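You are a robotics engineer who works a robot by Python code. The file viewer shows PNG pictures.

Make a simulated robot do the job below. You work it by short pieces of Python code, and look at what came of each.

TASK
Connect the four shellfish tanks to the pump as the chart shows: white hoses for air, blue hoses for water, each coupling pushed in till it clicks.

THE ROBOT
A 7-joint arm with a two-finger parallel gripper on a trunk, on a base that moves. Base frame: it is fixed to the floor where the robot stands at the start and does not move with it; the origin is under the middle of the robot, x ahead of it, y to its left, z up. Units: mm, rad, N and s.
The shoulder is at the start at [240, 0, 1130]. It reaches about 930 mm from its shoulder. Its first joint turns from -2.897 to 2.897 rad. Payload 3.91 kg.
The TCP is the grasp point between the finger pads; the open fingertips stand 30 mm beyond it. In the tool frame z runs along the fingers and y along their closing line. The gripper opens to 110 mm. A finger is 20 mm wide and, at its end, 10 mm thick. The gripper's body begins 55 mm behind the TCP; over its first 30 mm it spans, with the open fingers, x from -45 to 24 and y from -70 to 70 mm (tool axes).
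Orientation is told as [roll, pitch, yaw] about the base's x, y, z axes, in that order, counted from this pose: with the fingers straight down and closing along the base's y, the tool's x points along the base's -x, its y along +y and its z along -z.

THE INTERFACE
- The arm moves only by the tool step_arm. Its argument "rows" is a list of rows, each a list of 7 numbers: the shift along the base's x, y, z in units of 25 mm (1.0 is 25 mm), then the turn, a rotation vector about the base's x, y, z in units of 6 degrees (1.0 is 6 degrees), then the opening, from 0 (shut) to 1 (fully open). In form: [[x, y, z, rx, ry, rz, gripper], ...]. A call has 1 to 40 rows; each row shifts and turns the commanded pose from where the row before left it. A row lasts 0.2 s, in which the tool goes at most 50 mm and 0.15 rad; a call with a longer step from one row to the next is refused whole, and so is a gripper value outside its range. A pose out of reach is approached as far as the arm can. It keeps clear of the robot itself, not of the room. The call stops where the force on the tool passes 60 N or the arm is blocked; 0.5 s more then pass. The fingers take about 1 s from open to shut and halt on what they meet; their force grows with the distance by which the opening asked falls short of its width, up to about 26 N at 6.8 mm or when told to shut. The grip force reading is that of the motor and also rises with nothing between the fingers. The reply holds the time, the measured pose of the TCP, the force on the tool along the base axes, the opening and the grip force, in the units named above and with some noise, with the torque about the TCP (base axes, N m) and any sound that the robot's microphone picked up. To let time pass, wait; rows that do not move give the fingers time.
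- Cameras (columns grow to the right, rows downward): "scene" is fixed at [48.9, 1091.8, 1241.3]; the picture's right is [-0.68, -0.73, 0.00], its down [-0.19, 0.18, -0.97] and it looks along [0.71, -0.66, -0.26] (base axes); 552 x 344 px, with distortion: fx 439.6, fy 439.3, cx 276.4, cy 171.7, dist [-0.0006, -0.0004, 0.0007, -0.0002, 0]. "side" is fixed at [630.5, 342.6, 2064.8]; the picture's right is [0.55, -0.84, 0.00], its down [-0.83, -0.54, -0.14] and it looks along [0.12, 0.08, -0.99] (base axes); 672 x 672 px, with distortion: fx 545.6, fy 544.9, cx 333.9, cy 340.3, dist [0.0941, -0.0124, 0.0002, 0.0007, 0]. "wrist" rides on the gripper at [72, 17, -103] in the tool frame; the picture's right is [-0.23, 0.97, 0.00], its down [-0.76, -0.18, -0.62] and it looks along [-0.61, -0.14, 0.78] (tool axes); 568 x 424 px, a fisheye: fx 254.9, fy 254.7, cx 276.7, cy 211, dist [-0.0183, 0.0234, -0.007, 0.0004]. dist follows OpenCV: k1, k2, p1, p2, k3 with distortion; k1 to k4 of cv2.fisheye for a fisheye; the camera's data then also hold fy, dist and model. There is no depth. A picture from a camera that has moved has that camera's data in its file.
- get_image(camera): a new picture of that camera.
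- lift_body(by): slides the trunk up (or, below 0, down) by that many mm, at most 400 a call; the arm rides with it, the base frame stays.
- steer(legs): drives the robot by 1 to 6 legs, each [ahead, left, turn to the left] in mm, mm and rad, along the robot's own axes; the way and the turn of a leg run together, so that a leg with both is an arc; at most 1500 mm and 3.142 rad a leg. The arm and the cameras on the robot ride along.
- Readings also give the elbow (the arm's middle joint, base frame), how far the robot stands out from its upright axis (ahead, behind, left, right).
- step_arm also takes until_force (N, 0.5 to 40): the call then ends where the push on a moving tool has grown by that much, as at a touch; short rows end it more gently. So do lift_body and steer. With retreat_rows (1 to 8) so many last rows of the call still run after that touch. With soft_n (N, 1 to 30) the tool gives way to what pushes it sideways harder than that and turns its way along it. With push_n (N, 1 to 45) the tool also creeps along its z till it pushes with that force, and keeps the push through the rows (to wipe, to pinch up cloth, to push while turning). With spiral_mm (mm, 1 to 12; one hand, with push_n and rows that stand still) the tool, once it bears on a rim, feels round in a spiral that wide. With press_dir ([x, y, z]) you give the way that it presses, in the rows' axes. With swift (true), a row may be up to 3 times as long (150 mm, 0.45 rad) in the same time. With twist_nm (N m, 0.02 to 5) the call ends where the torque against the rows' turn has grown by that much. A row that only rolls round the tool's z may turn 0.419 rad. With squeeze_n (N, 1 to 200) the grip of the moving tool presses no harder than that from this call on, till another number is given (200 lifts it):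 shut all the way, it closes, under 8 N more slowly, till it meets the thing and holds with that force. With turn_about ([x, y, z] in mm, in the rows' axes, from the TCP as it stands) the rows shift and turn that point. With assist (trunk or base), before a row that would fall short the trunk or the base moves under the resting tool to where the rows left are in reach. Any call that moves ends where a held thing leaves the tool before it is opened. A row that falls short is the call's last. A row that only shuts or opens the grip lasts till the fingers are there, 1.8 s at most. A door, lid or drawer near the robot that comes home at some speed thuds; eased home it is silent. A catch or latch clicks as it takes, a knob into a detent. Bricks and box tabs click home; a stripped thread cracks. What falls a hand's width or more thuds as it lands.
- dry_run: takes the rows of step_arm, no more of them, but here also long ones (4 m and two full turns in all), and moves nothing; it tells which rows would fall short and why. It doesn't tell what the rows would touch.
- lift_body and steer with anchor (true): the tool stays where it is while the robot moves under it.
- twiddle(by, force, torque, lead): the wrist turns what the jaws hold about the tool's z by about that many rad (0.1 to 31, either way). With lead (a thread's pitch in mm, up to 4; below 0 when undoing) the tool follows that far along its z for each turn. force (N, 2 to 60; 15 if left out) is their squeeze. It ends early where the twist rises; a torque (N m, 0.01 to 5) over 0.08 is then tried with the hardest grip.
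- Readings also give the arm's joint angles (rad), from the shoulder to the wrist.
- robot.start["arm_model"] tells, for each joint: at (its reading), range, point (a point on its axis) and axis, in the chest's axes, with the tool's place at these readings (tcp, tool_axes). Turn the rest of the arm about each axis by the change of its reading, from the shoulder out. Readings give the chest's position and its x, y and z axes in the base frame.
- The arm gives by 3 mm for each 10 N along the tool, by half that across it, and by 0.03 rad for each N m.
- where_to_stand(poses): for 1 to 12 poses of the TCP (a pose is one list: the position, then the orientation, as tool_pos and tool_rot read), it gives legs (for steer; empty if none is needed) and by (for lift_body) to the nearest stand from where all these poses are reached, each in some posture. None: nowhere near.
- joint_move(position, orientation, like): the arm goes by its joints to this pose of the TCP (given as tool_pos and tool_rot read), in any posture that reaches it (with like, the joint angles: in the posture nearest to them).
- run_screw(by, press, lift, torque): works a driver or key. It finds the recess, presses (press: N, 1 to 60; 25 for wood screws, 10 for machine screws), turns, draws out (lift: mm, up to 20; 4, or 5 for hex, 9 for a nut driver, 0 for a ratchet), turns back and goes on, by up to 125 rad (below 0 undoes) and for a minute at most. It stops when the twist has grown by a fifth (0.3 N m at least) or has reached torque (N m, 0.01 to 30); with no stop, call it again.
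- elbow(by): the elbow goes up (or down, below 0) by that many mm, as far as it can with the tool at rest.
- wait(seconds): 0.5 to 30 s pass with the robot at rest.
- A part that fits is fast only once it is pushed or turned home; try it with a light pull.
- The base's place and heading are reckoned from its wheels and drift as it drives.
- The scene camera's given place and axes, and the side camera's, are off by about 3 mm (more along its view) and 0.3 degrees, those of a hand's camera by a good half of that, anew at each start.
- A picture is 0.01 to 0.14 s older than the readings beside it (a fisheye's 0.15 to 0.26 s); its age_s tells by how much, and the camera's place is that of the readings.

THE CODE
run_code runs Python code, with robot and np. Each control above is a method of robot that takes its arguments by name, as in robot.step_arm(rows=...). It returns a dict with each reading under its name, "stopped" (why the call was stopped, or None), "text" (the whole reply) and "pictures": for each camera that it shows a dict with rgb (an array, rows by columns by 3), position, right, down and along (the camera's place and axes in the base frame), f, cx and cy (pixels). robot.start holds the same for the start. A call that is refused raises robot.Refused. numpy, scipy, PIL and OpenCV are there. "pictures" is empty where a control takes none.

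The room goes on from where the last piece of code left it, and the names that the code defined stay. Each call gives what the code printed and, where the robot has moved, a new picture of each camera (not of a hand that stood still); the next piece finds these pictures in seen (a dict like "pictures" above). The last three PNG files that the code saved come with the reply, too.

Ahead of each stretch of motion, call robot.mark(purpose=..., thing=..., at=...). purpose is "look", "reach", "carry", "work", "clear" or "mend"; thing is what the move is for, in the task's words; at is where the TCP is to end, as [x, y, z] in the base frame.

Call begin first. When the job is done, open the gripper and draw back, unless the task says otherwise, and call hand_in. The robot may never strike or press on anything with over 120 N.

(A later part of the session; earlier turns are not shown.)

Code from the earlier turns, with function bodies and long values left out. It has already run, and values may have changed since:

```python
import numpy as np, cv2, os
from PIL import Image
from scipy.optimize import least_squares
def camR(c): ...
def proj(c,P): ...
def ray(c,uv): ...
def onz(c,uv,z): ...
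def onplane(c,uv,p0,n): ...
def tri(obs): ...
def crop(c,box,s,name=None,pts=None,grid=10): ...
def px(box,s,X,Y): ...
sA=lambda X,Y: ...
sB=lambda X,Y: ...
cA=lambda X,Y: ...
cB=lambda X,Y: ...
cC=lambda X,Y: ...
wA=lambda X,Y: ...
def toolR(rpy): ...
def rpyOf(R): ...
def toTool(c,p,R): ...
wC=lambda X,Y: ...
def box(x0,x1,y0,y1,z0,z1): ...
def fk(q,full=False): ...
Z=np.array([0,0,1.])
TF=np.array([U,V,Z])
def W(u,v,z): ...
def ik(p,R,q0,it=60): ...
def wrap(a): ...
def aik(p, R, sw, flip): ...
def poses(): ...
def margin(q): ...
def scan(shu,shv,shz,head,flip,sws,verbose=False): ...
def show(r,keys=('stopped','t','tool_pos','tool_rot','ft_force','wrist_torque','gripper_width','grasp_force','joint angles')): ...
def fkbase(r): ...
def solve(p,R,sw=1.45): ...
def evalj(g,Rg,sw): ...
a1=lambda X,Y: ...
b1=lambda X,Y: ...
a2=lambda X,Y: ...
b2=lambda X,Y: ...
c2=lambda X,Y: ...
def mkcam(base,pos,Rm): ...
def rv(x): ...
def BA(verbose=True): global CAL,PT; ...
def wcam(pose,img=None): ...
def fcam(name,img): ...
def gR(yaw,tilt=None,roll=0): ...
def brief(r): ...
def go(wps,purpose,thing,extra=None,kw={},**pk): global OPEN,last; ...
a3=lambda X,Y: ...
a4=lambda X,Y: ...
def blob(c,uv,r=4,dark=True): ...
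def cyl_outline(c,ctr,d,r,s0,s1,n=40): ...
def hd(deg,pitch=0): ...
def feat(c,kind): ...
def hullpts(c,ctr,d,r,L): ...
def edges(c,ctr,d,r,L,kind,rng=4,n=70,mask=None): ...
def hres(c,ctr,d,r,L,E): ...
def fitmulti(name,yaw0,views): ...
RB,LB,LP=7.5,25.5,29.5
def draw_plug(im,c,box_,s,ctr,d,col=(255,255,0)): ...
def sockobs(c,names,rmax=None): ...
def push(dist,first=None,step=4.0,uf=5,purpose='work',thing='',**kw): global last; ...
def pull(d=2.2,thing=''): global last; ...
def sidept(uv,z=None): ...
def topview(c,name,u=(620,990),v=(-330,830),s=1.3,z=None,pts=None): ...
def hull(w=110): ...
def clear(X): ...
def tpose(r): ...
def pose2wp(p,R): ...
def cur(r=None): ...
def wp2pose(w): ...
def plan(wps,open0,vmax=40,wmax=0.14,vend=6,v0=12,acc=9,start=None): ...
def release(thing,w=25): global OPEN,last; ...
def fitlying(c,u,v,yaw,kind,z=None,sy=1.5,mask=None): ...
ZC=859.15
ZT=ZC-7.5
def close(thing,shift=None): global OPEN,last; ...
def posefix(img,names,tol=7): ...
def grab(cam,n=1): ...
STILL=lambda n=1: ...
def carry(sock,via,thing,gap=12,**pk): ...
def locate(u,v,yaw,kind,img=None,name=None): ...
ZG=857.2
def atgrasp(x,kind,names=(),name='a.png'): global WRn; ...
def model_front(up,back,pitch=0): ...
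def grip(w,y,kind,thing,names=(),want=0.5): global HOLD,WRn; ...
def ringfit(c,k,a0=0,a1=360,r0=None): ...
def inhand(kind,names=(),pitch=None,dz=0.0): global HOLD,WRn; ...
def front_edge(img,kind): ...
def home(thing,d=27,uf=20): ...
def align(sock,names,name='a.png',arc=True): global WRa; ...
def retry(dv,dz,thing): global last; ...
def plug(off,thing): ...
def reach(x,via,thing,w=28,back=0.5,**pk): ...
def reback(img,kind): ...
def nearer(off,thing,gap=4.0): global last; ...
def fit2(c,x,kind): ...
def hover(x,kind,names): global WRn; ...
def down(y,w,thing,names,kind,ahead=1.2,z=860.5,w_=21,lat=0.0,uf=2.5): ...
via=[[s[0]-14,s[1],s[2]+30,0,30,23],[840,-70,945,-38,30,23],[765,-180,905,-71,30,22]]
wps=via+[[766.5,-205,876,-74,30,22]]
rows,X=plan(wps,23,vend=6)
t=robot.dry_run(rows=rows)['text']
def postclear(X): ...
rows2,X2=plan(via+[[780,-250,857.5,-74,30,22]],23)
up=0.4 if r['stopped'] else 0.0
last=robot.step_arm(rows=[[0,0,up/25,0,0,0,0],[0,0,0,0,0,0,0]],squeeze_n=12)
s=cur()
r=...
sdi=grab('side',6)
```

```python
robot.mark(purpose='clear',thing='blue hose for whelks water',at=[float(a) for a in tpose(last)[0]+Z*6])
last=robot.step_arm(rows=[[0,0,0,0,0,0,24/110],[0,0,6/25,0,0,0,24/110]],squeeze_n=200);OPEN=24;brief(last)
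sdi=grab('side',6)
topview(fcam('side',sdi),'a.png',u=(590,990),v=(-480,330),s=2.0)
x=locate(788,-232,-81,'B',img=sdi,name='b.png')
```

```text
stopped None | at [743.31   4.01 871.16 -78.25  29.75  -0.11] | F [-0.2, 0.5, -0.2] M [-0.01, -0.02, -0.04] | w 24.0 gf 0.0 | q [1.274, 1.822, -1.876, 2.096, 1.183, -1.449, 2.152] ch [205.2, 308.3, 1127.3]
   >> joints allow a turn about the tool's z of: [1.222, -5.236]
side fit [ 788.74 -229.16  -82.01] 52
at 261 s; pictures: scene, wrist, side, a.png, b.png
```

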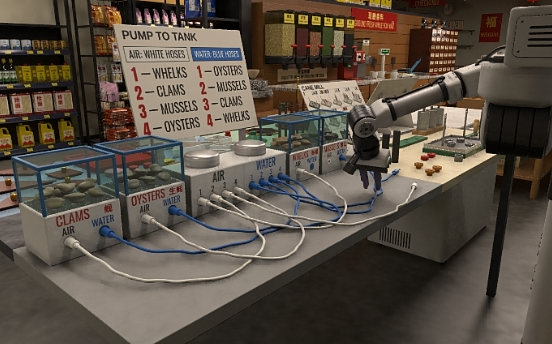

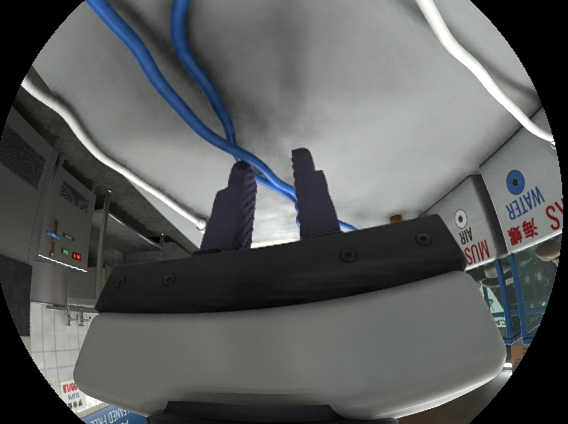

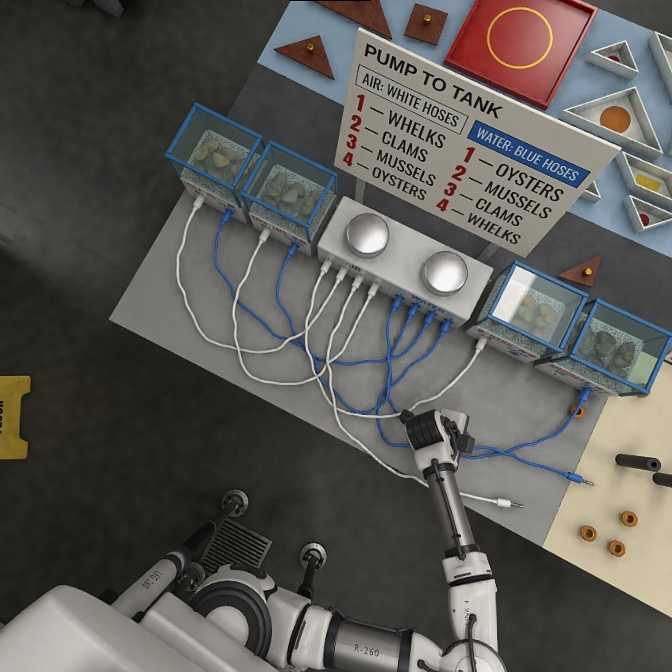

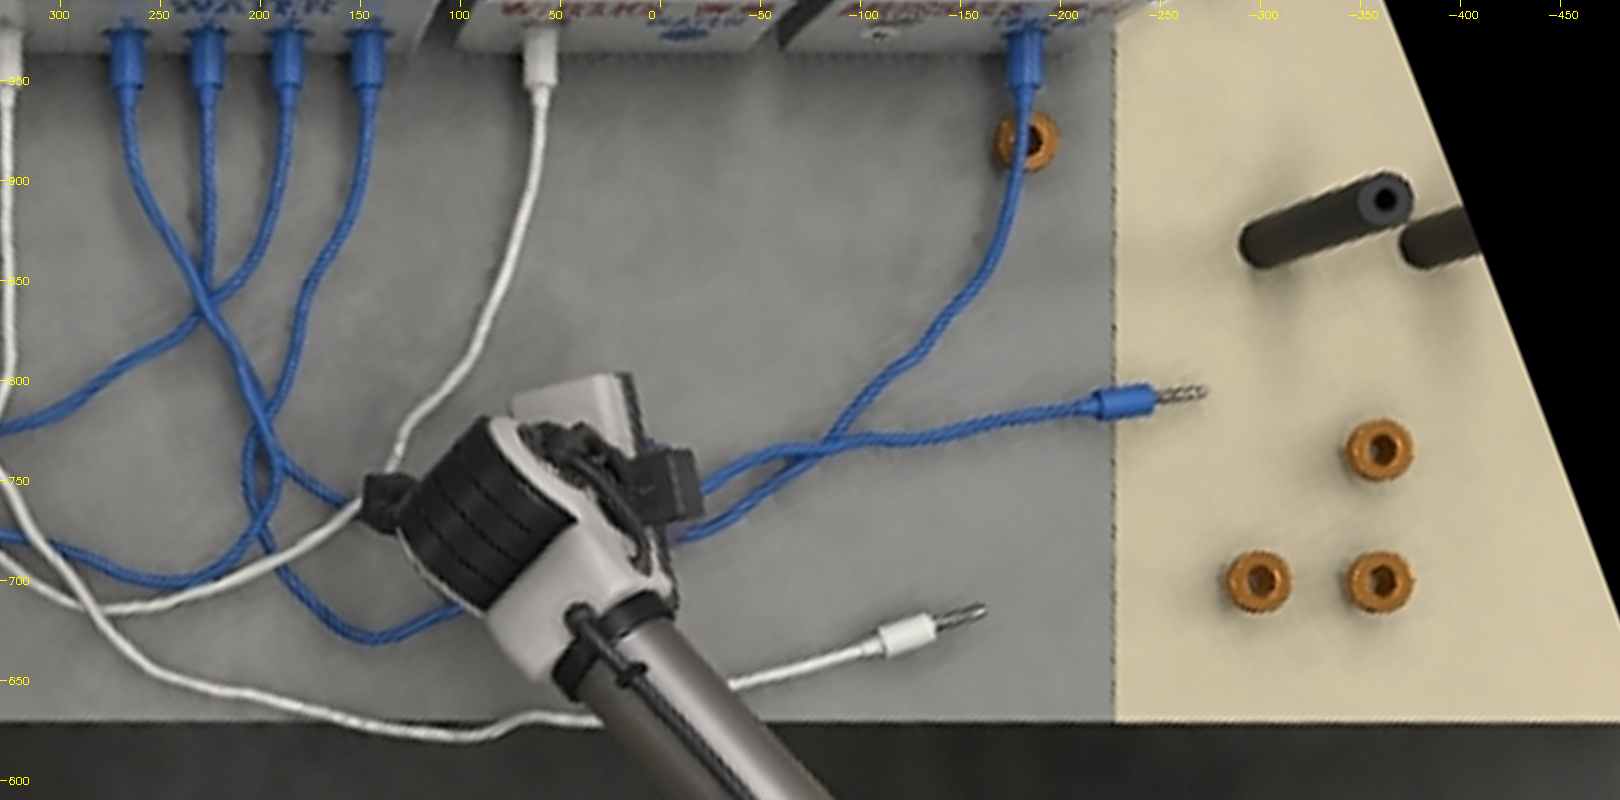

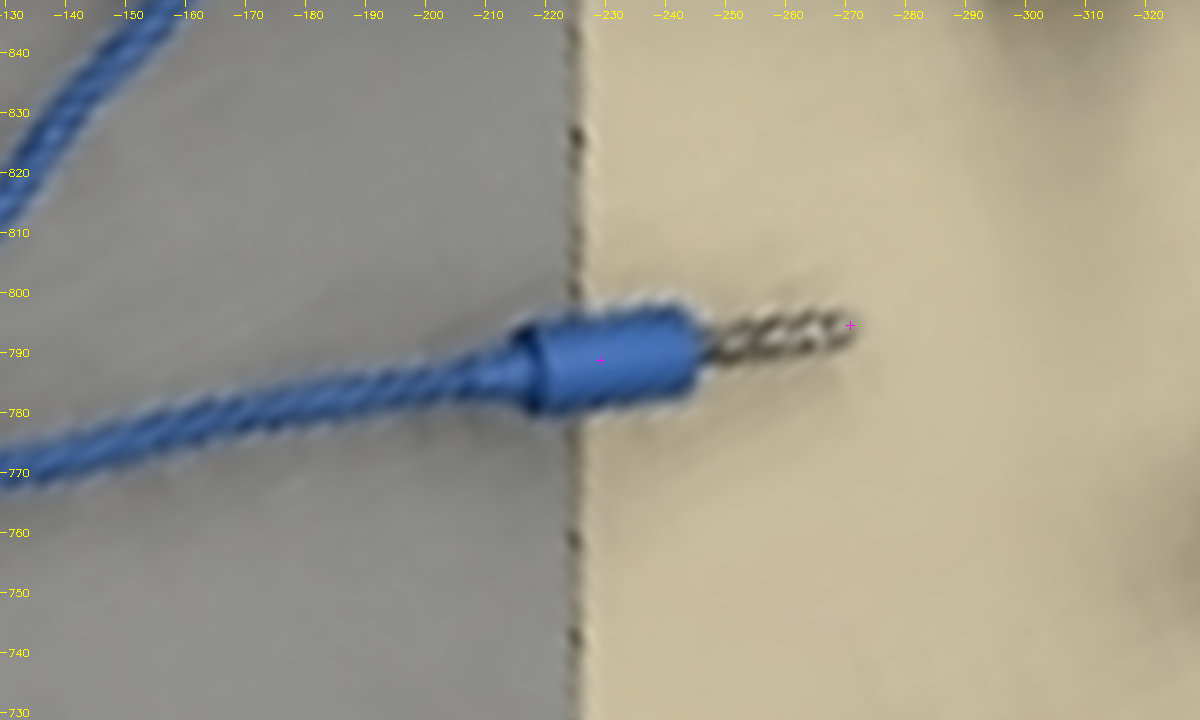

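```python
s=cur();x[2]=-82.5
wps=[[s[0]+3,s[1]-12,s[2]+20,-79,30,25],[778,-170,905,-82,30,26],[x[0],x[1]-0.3,ZG+20,x[2],30,26]]
rows,X=plan(wps,OPEN,vend=6);t=robot.dry_run(rows=rows)['text'];print(t[:300],postclear(X))
if 'every row' in t:
    r=go(wps,'reach','blue hose coupling for whelks water',vend=6,extra=[[0,0,0,0,0,0,26/110]])
    w,y=hover(x,'B',[])
```

```text
every row is in reach 76.36898686522642
12 rows, clearance (121.4, 14.6)
stopped None | at [ 788.76 -229.71  875.88  -82.42   29.78    0.02] | F [0.2, -0.5, -0.1] M [-0.01, 0.03, 0.0] | w 25.3 gf 0.0 | q [1.302, 1.731, -1.89, 1.433, 1.237, -1.241, 1.581] ch [205.3, 308.2, 1127.2]
   >> joints allow a turn about the tool's z of: [2.443, -4.538]
[]
fit2 [ 788.07 -229.93  -82.31] rms 0.44 14
coupling ahead 0.1 left -0.7, grip z 875.9
at 263 s; pictures: scene, wrist, side, a.png, b.png
```

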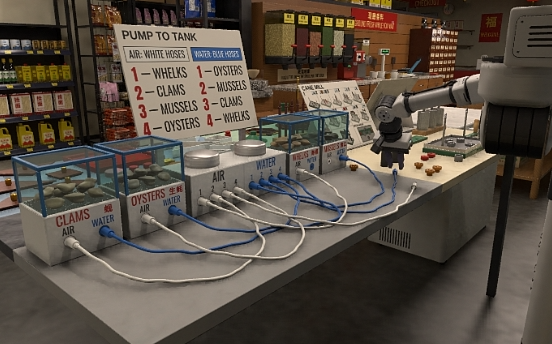

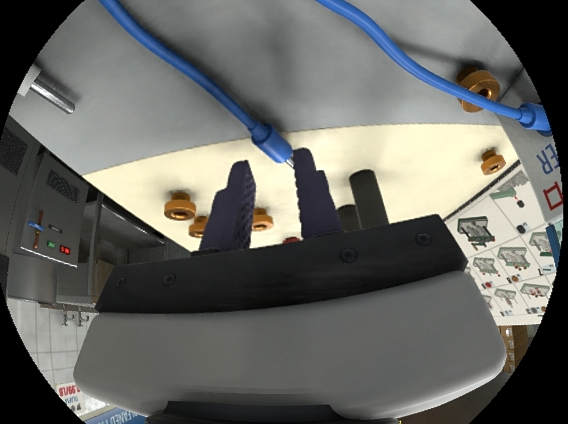

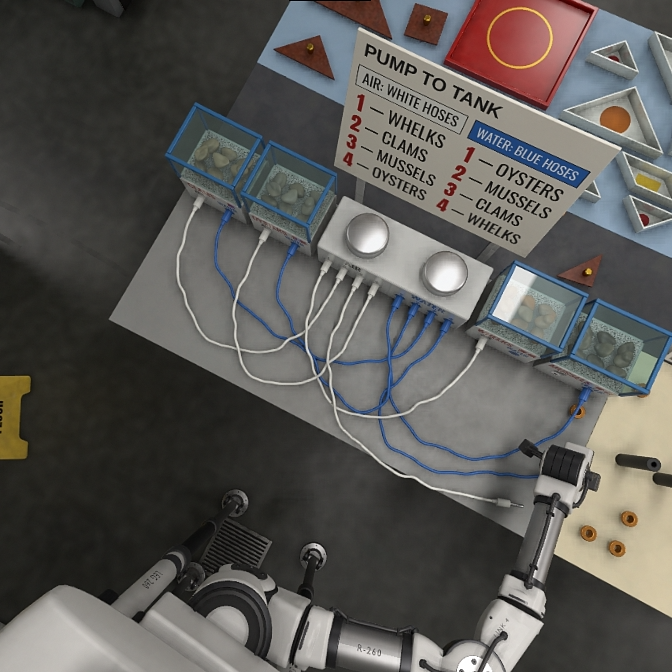

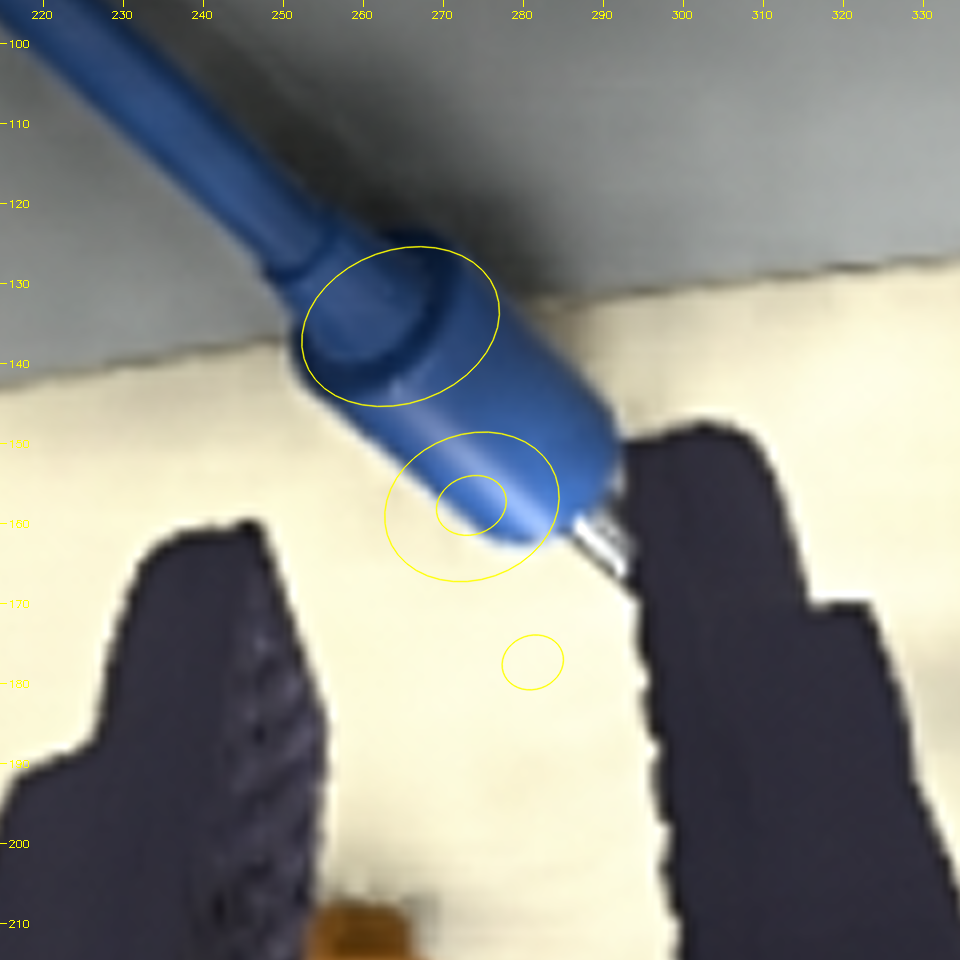

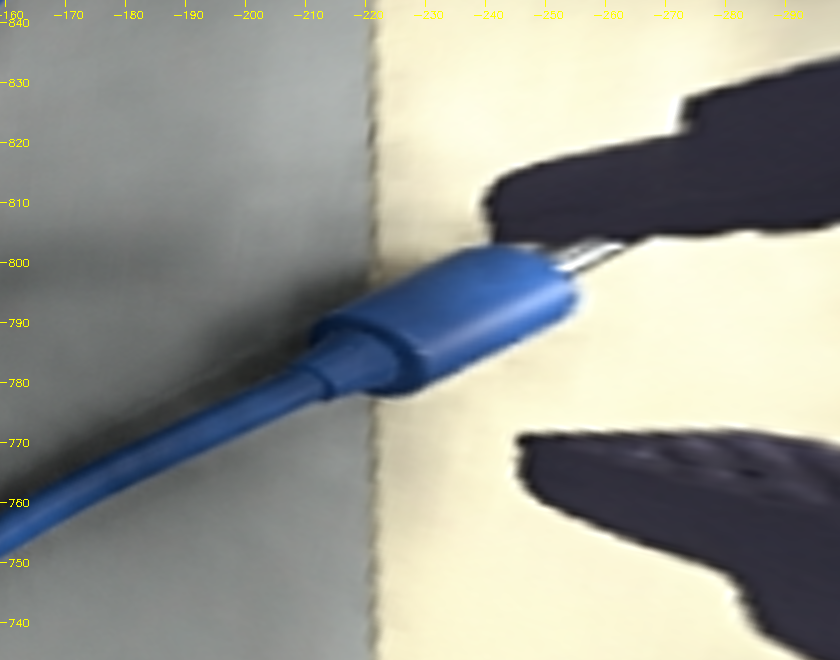

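```python
WRn=grab('wrist',4);c=wcam(tpose(last),WRn);w=cur()
y=fitlying(c,790,-227,-58,'B',sy=8,mask=lambda p:True);y=fit2(c,y,'B')
bx=(215,95,335,215);im=crop(c,bx,8);draw_plug(im,c,bx,8,W(y[0],y[1],ZC),hd(y[2]));Image.fromarray(im).save('a.png')
topview(fcam('side',grab('side',5)),'b.png',u=(590,990),v=(-480,330),s=2.0);
rows,X=plan([[y[0],y[1],874,y[2],30,26],[y[0],y[1],858,y[2],30,26]],OPEN);print(robot.dry_run(rows=rows)['text'][:200],postclear(X))
```

```text
fit [ 790.25 -226.73  -64.31] rms 0.4 52
fit2 [ 790.32 -226.88  -64.32] rms 0.32 52
every row is in reach 76.16957003589519
at 263 s; pictures: scene, wrist, side, a.png, b.png
```

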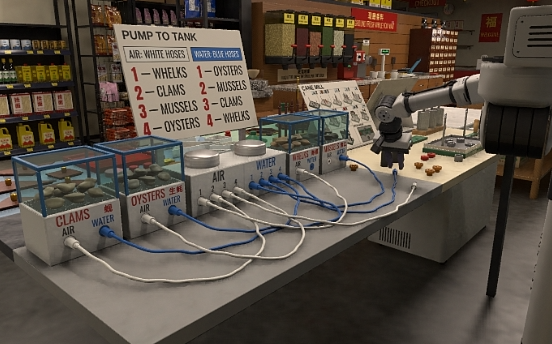

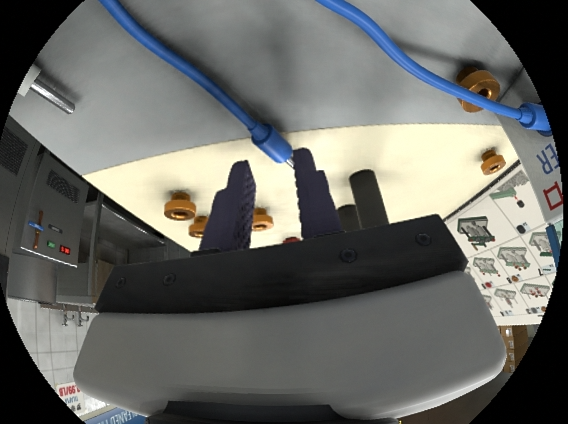

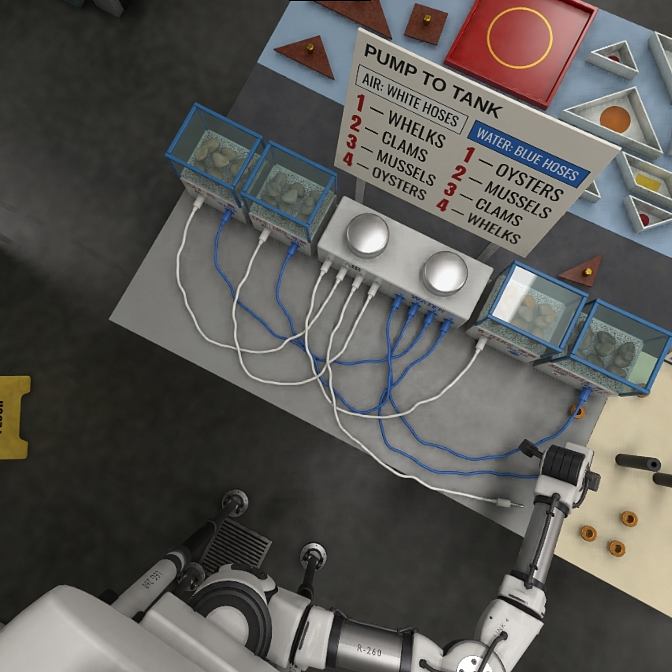

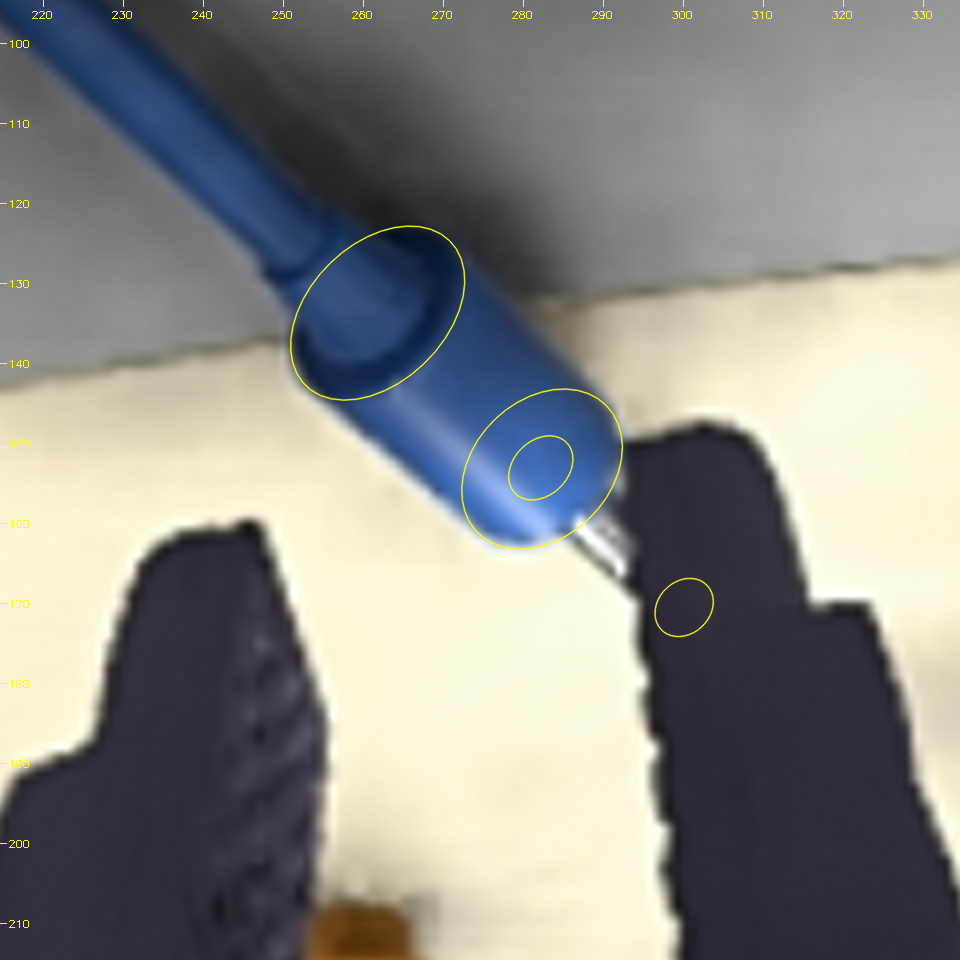

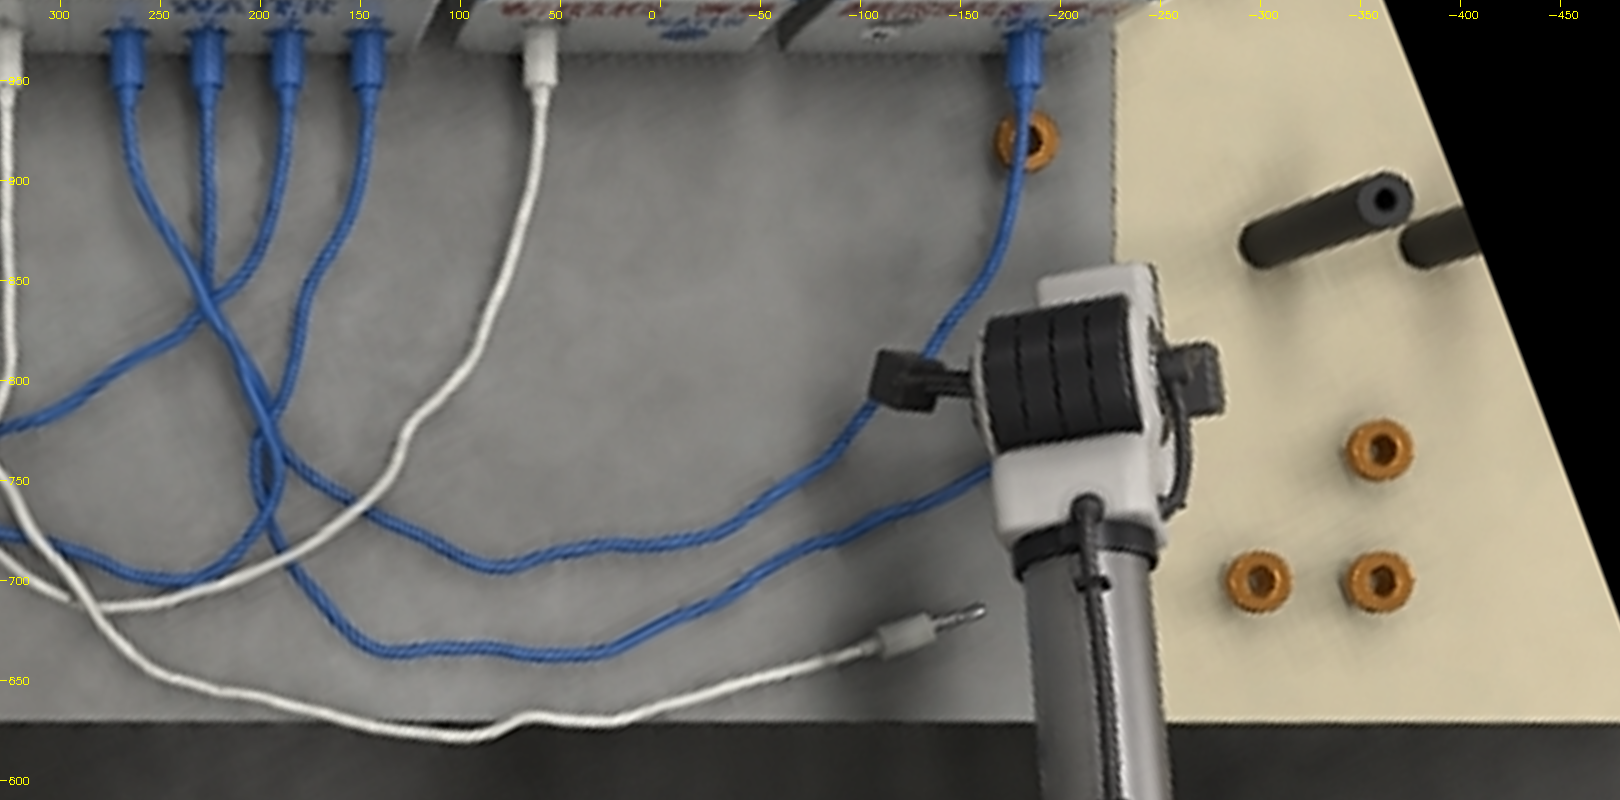

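```python
x=y.copy();d2=np.array([np.cos(np.radians(y[2])),np.sin(np.radians(y[2]))]);g=y[:2]+0.5*d2
r=go([[g[0],g[1],871,y[2]-1,30,26],[g[0],g[1],858.2,y[2],30,26]],'reach','blue hose coupling for whelks water',vmax=14,vend=2.5,kw=dict(until_force=3),extra=[[0,0,0,0,0,0,26/110]])
w,y=hover(x,'B',[])
```

```text
6 rows, clearance (121.4, 1.6)
stopped None | at [ 791.21 -227.36  858.44  -64.13   30.23   -0.01] | F [0.1, -0.5, -0.5] M [0.01, 0.0, 0.01] | w 25.3 gf 0.0 | q [1.386, 1.717, -1.911, 1.515, 1.204, -1.051, 1.321] ch [205.2, 308.4, 1128.9]
   >> joints allow a turn about the tool's z of: [3.491, -4.363]
[]
fit2 [ 789.35 -225.3   -64.21] rms 0.27 50
coupling ahead -2.7 left -0.8, grip z 858.4
at 265 s; pictures: scene, wrist, side, a.png, b.png
```

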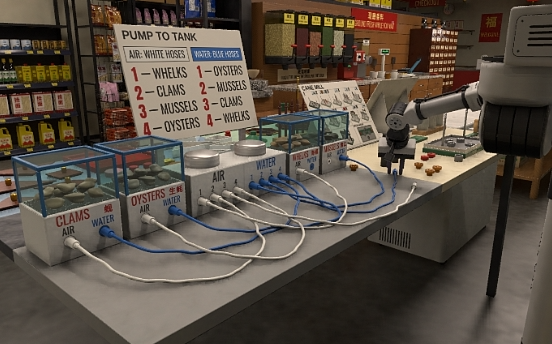

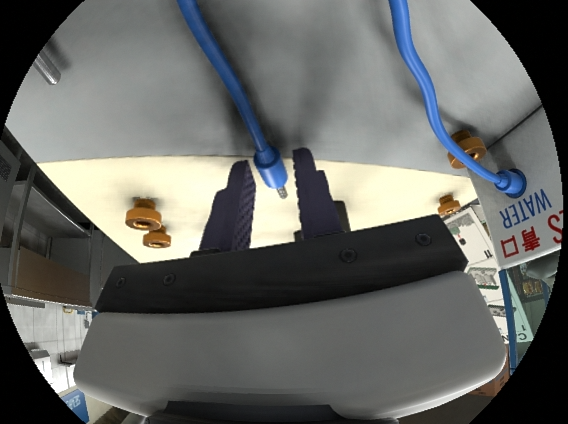

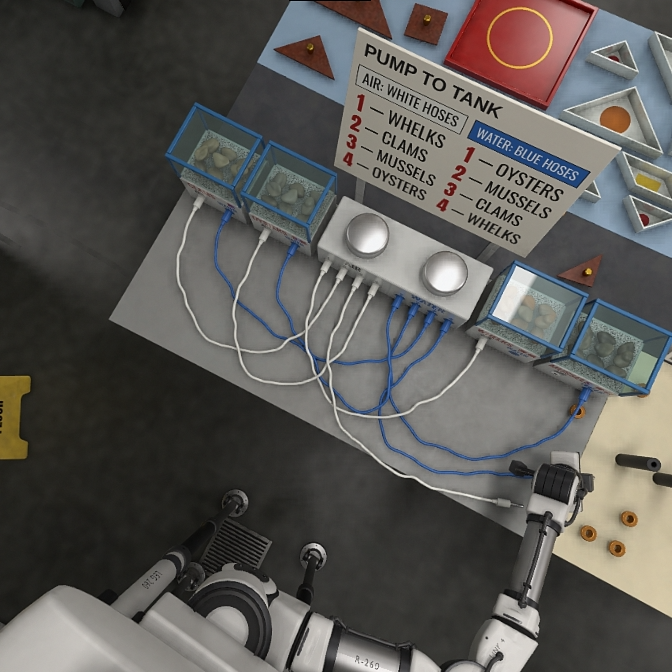

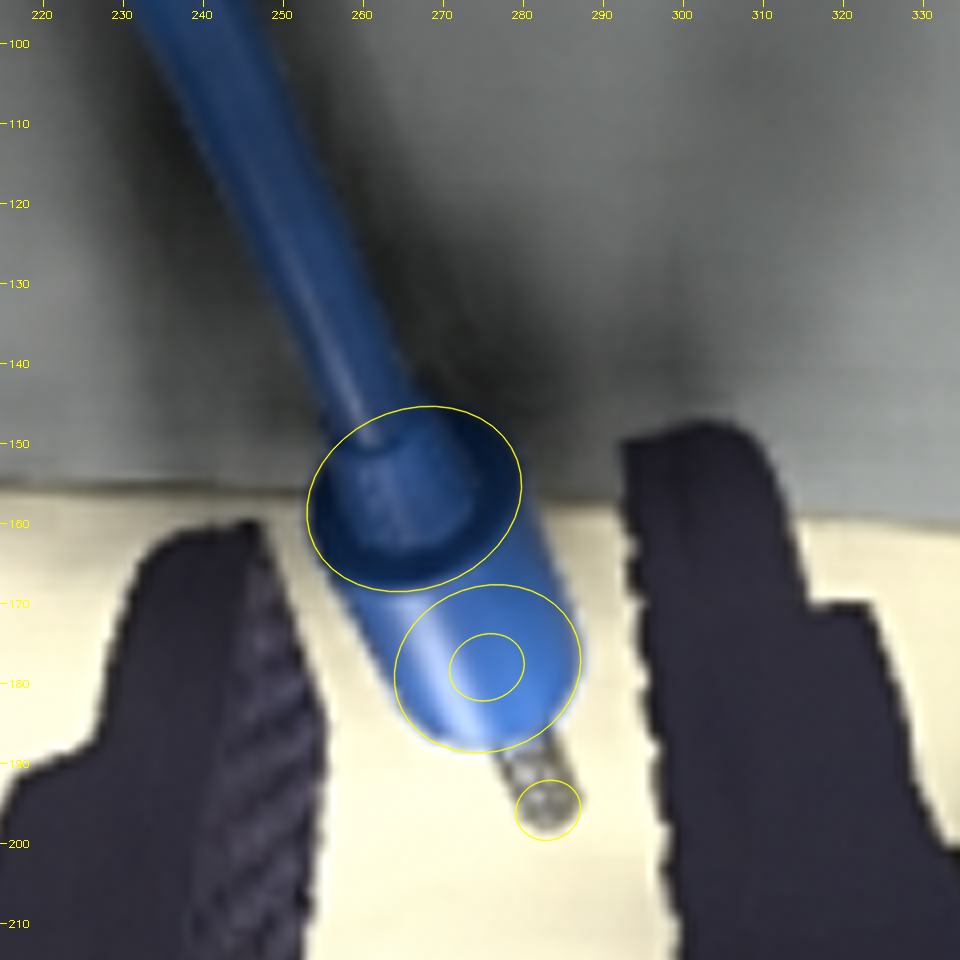

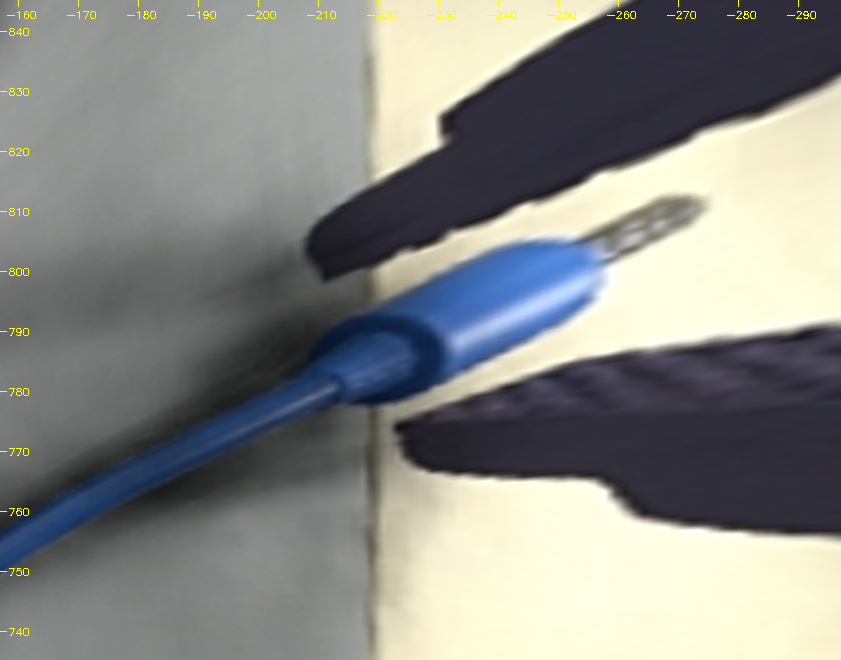

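```python
c=wcam(tpose(last),WRn)
def seam(c,us,z):
    out=[]
    for u in us:
        vs=np.arange(-245,-205,0.1);P=np.array([W(u,v,z) for v in vs]);m=proj(c,P).astype(np.float32)
        g=cv2.remap(c['rgb'].astype(np.float32),m[None,:,0],m[None,:,1],cv2.INTER_LINEAR)[0];k=g[:,0]-g[:,2];k=np.convolve(k,np.ones(9)/9,'same')
        mid=(k[20:60].mean()+k[-60:-20].mean())/2;i=np.where((k[20:-21]>mid)&(k[21:-20]<=mid))[0];out.append(vs[20+i[0]] if len(i) else np.nan)
    return np.round(out,1)
print('side',seam(fcam('side',sdi),[700,720,740,760,830,850,870],ZT))
for dz in(-1,0,1,2):print('wrist',dz,seam(c,[700,720,740,755,830,850,870],ZT-dz))
E=edges(c,W(y[0],y[1],ZC),hd(y[2]),RB,LB,'B',rng=1.5,mask=lambda p:True)
s_=least_squares(lambda q:hres(c,W(q[0],q[1],q[3]),hd(q[2]),RB,LB,E),np.r_[y,ZC],loss='soft_l1',f_scale=0.3);print(s_.x,np.sqrt(np.mean(s_.fun**2)))
print(TF@c['position'] if 'position' in c else c.keys())
```

```text
side [-228.4 -228.3 -228.4 -228.7 -228.7 -228.3 -228.3]
wrist -1 [-223.2 -222.9 -223.  -223.4    nan -222.4 -222.4]
wrist 0 [-224.5 -224.3 -224.5 -224.8    nan -223.8 -223.8]
wrist 1 [-225.9 -225.8 -225.9 -226.2    nan -225.3 -225.3]
wrist 2 [-227.3 -227.2 -227.4 -227.6 -224.7 -226.7 -226.6]
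[ 789.7  -226.47  -64.07  858.31] 0.23860636582078165
[ 751.29 -102.81  937.27]
at 265 s; pictures: none, as the robot has not moved
```

```python
d=hd(w[3]);close('blue hose coupling for whelks water',shift=-d*0.7-Z*0.8-np.cross(Z,d)*0.7)
s=cur();HOLD=dict(up=ZC-(s[2]+0.85)-0.4,back=0.7,pitch=30-s[4],side=0.1);reback(grab('wrist',3),'B')
if 13.5<last['gripper_width']<15.2:
    via=[[s[0]+1,s[1]+3,s[2]+22,-63,30,0],[835,-165,918,-44,30,0],[875,-65,916,-14,30,0]]
    rows,X=plan(via+[[898,-4.5,893,0,30,0],[912,-4.5,889,0,30,0]],0);print(robot.dry_run(rows=rows)['text'][:200],postclear(X))
    r=carry('whW',via,'blue hose coupling for whelks water',vmax=28,gap=10)
    reback(grab('wrist',2),'B')
    off,w,so=align('whW',['muA'],arc=True)
    topview(fcam('side',grab('side',4)),'b.png',u=(590,990),v=(-480,330),s=2.0);
```

```text
stopped None | at [ 789.81 -226.21  857.87  -64.12   30.25    0.08] | F [0.3, 0.0, 1.0] M [0.0, -0.01, 0.0] | w 14.4 gf 25.6 | q [1.388, 1.717, -1.911, 1.52, 1.201, -1.051, 1.326] ch [205.1, 308.4, 1128.9]
   >> mean force: [0.58, 0.08, 0.48]
   >> joints allow a turn about the tool's z of: [3.491, -4.363]
front 190.92360448183845 {'up': np.float64(0.03211150716990685), 'back': -1.339052517087326, 'pitch': np.float64(-0.2508699324974799), 'side': 0.1}
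every row is in reach 84.59412808158788
15 rows, clearance (46.6, 1.2)
stopped None | at [911.28  -3.98 889.32  -0.19  29.98   0.1 ] | F [0.1, -1.2, 0.1] M [-0.01, -0.01, 0.02] | w 14.4 gf 25.9 | q [1.253, 1.681, -1.765, 1.651, 1.489, -0.871, 0.361] ch [204.7, 308.2, 1127.3]
   >> joints allow a turn about the tool's z of: [2.618, -3.316]
front 190.88892942879377 {'up': np.float64(0.03211150716990685), 'back': -1.2862271185793301, 'pitch': np.float64(-0.2508699324974799), 'side': 0.1}
arc [ 0.54 -0.06] 21 0.12
pose by sockets [911.26  -5.82 889.46  -0.19  29.98   0.1 ] ['muA', 'whW'] res/sigma [ 0.1 -0.1 -0.2  0.1]
socket minus tip [9.76 1.34 0.67]
at 269 s; pictures: scene, wrist, side, a.png, b.png
```

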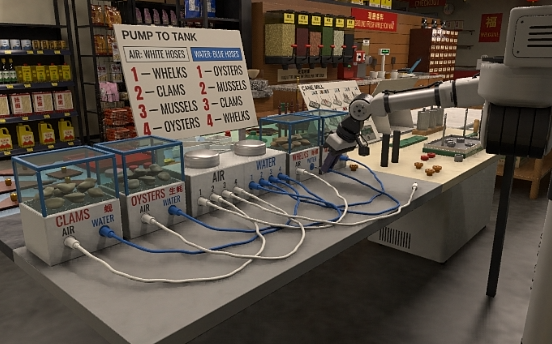

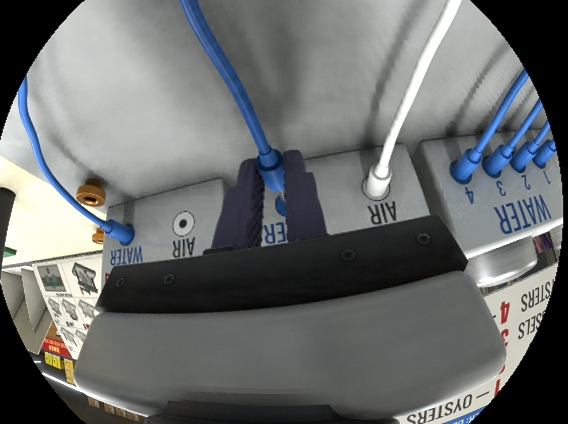

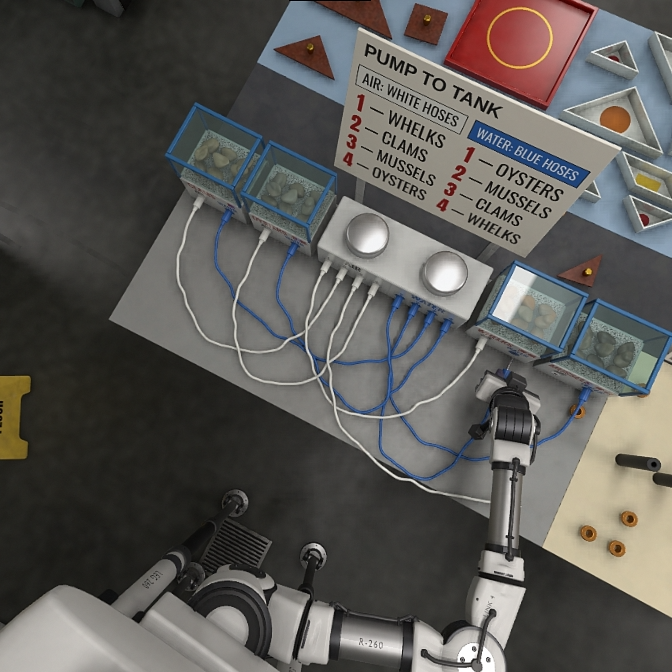

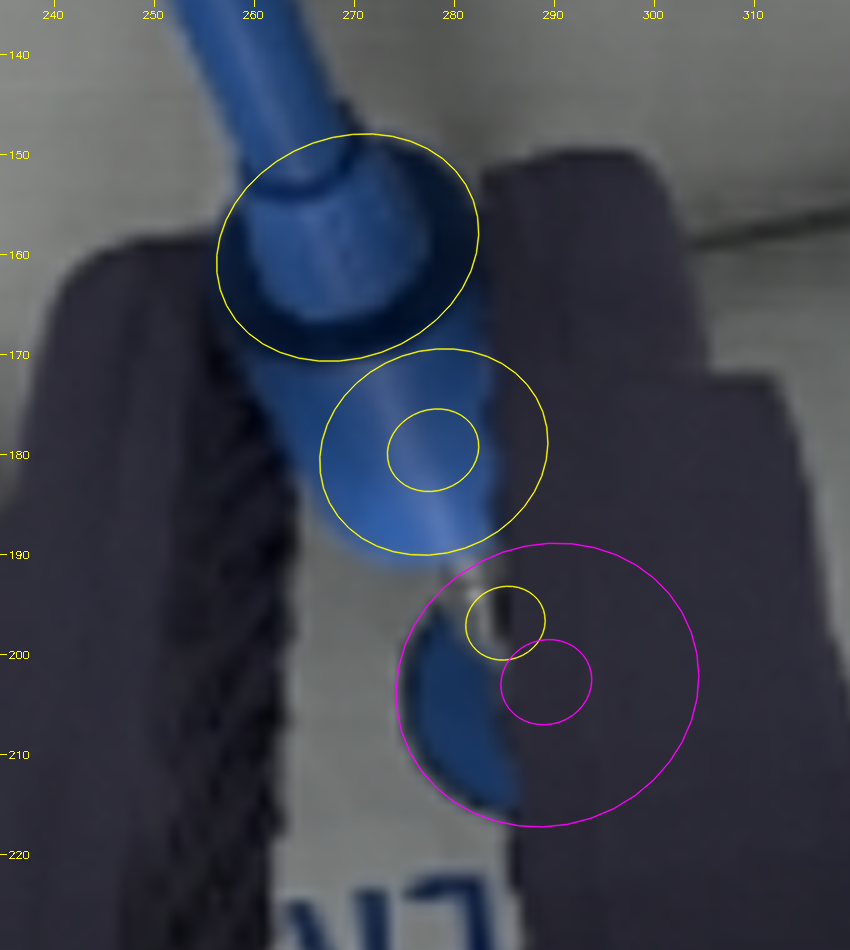

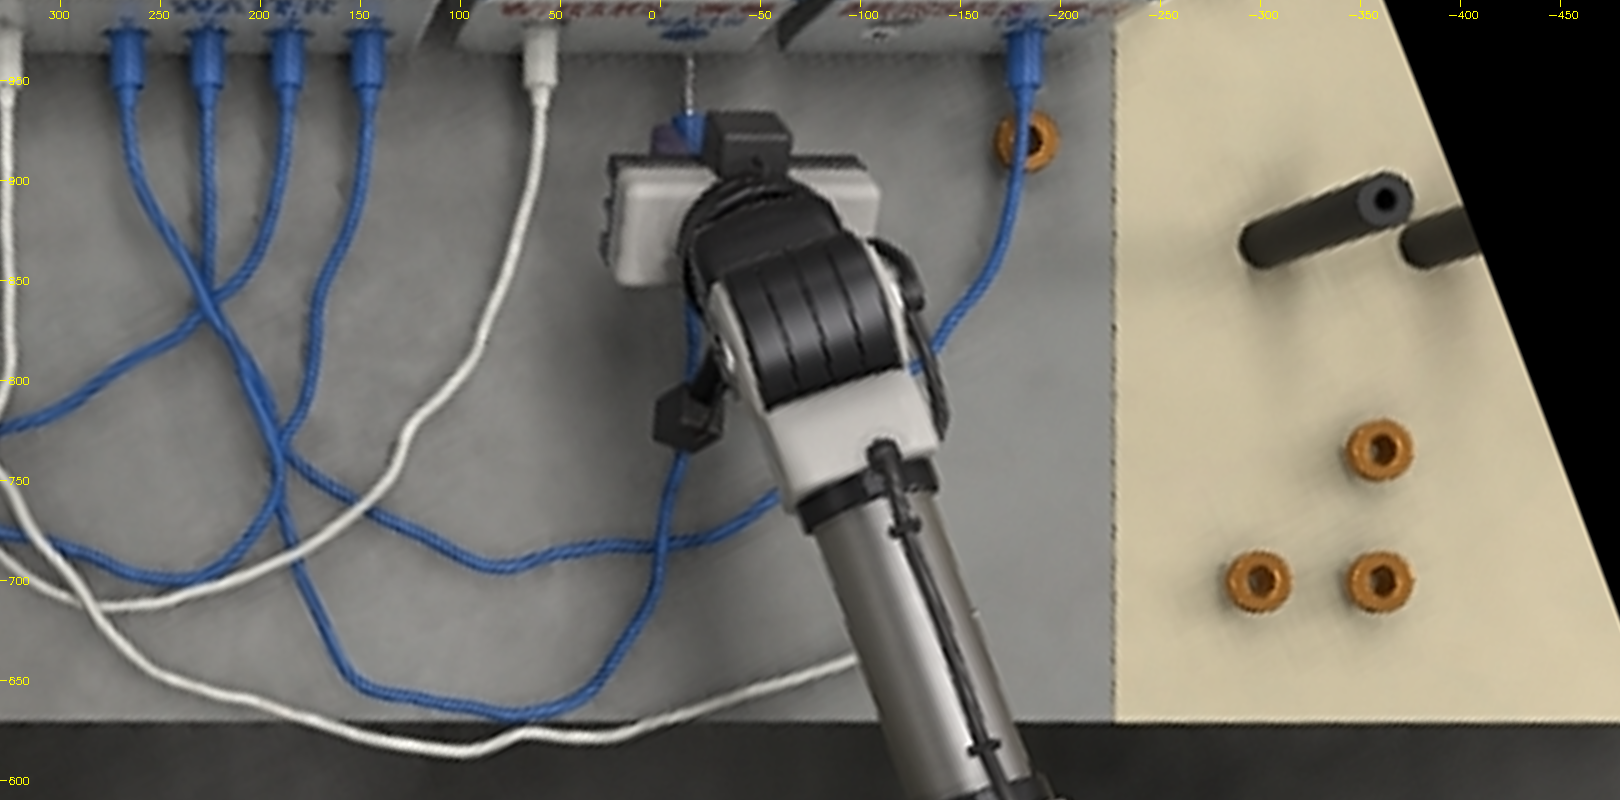

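```python
HOLD['up']=0.3;reback(grab('wrist',2),'B')
o=off.copy();o[1]=1.3;o[2]=0.5;o[0]=10.3
nearer(o,'blue hose coupling for whelks water',gap=4.5)
off,w,so=align('whW',['muA'],arc=True)
```

```text
front 190.91808890979613 {'up': 0.3, 'back': -0.7595346512393404, 'pitch': np.float64(-0.2508699324974799), 'side': 0.1}
stopped None | at [917.13  -2.71 891.22  -0.2   29.92   0.08] | F [-0.6, 0.0, 0.1] M [0.01, 0.04, 0.0] | w 14.4 gf 25.8 | q [1.237, 1.679, -1.761, 1.634, 1.491, -0.878, 0.358] ch [204.6, 308.2, 1127.4]
   >> joints allow a turn about the tool's z of: [2.618, -3.316]
arc [0.43 0.3 ] 21 0.13
pose by sockets [916.04  -5.34 889.55  -0.22  29.91   0.08] ['muA', 'whW'] res/sigma [-0.3 -0.  -0.1 -0.2]
socket minus tip [5.51 0.87 0.37]
at 270 s; pictures: scene, wrist, side, a.png
```

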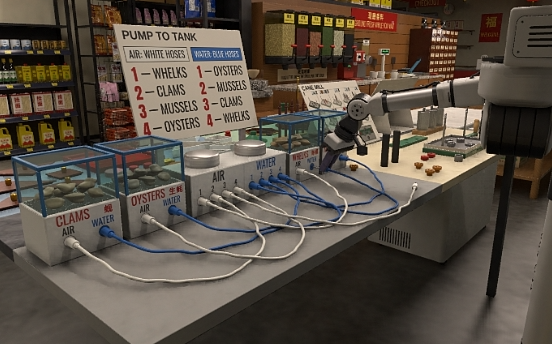

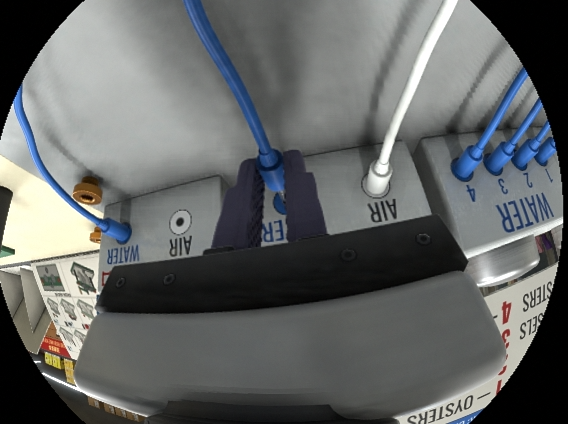

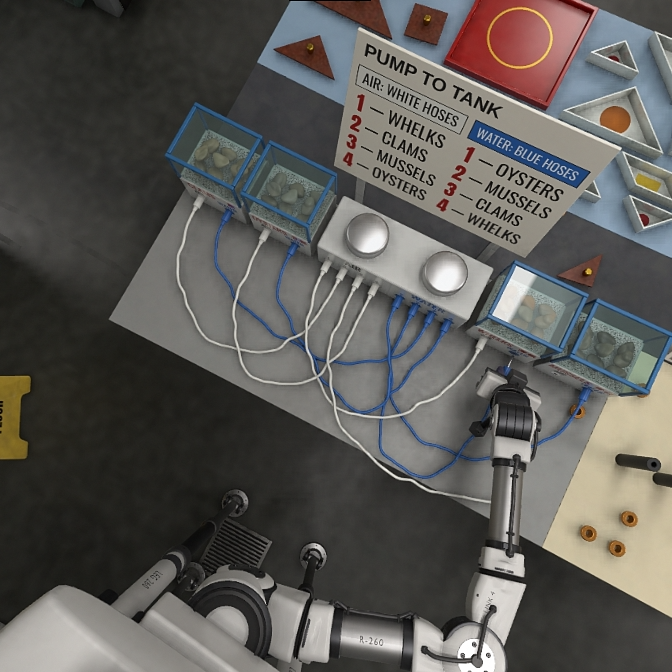

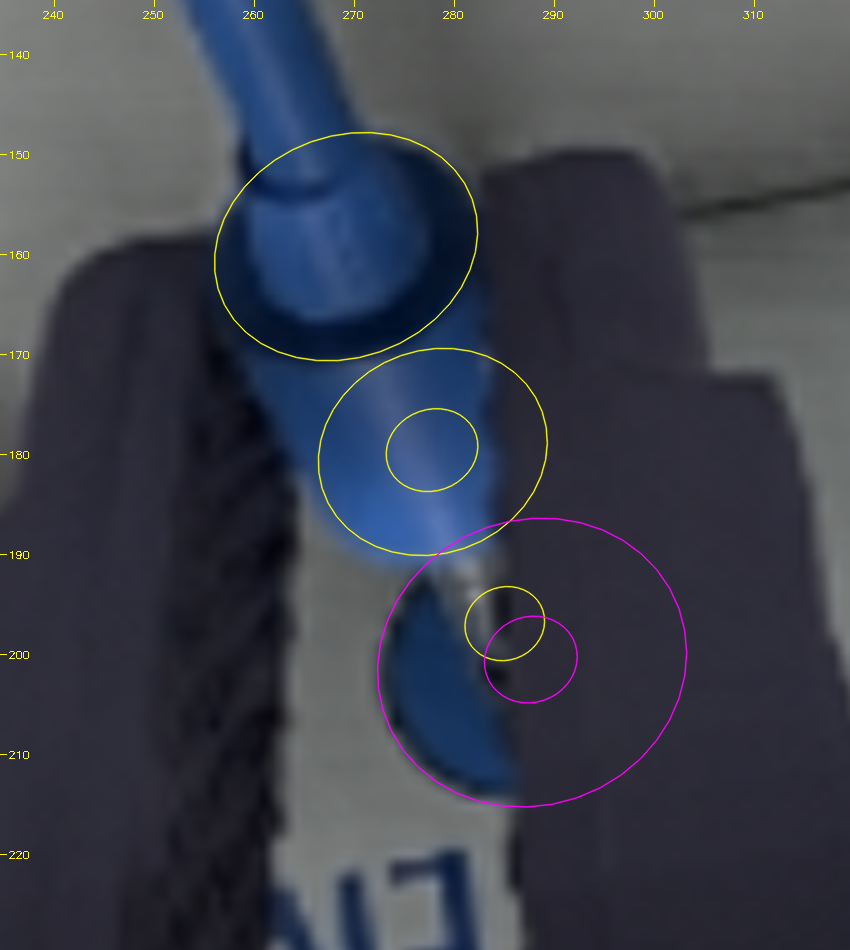

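```python
off[1]=0.8;off[2]=0.3
ok=plug(off,'blue hose coupling into whelks water');print(ok)
sdi=grab('side',6)
topview(fcam('side',sdi),'a.png',u=(590,990),v=(-480,330),s=2.0);
```

```text
stopped None | at [930.84  -3.13 890.72  -0.18  29.96   0.04] | F [-0.8, 0.2, -0.8] M [0.01, 0.05, 0.05] | w 14.4 gf 26.5 | q [1.201, 1.667, -1.754, 1.581, 1.497, -0.887, 0.339] ch [204.7, 308.3, 1127.3]
   >> joints allow a turn about the tool's z of: [2.618, -3.316]
   F table [-0.78  0.28 -0.8 ]
stopped None | at [950.74  -3.22 890.07  -0.08  29.58   0.1 ] | F [-12.5, -1.0, -1.5] M [0.0, 0.31, 0.07] | w 14.4 gf 26.3 | q [1.14, 1.655, -1.756, 1.494, 1.522, -0.895, 0.302] ch [203.4, 307.9, 1128.3]
   >> joints allow a turn about the tool's z of: [4.363, -3.316]
   >> heard: snap
   F table [-12.54   0.26  -1.5 ]
stopped None | at [951.37  -2.78 890.58  -0.13  30.48  -0.06] | F [3.7, 0.5, -2.4] M [-0.04, 0.01, -0.02] | w 14.4 gf 25.9 | q [1.15, 1.655, -1.754, 1.511, 1.506, -0.881, 0.316] ch [205.0, 307.9, 1128.0]
   >> mean force: [3.03, -0.17, -2.4]
   >> joints allow a turn about the tool's z of: [4.363, -3.316]
moved back -0.6316435051887765
True
at 274 s; pictures: scene, wrist, side, a.png
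```

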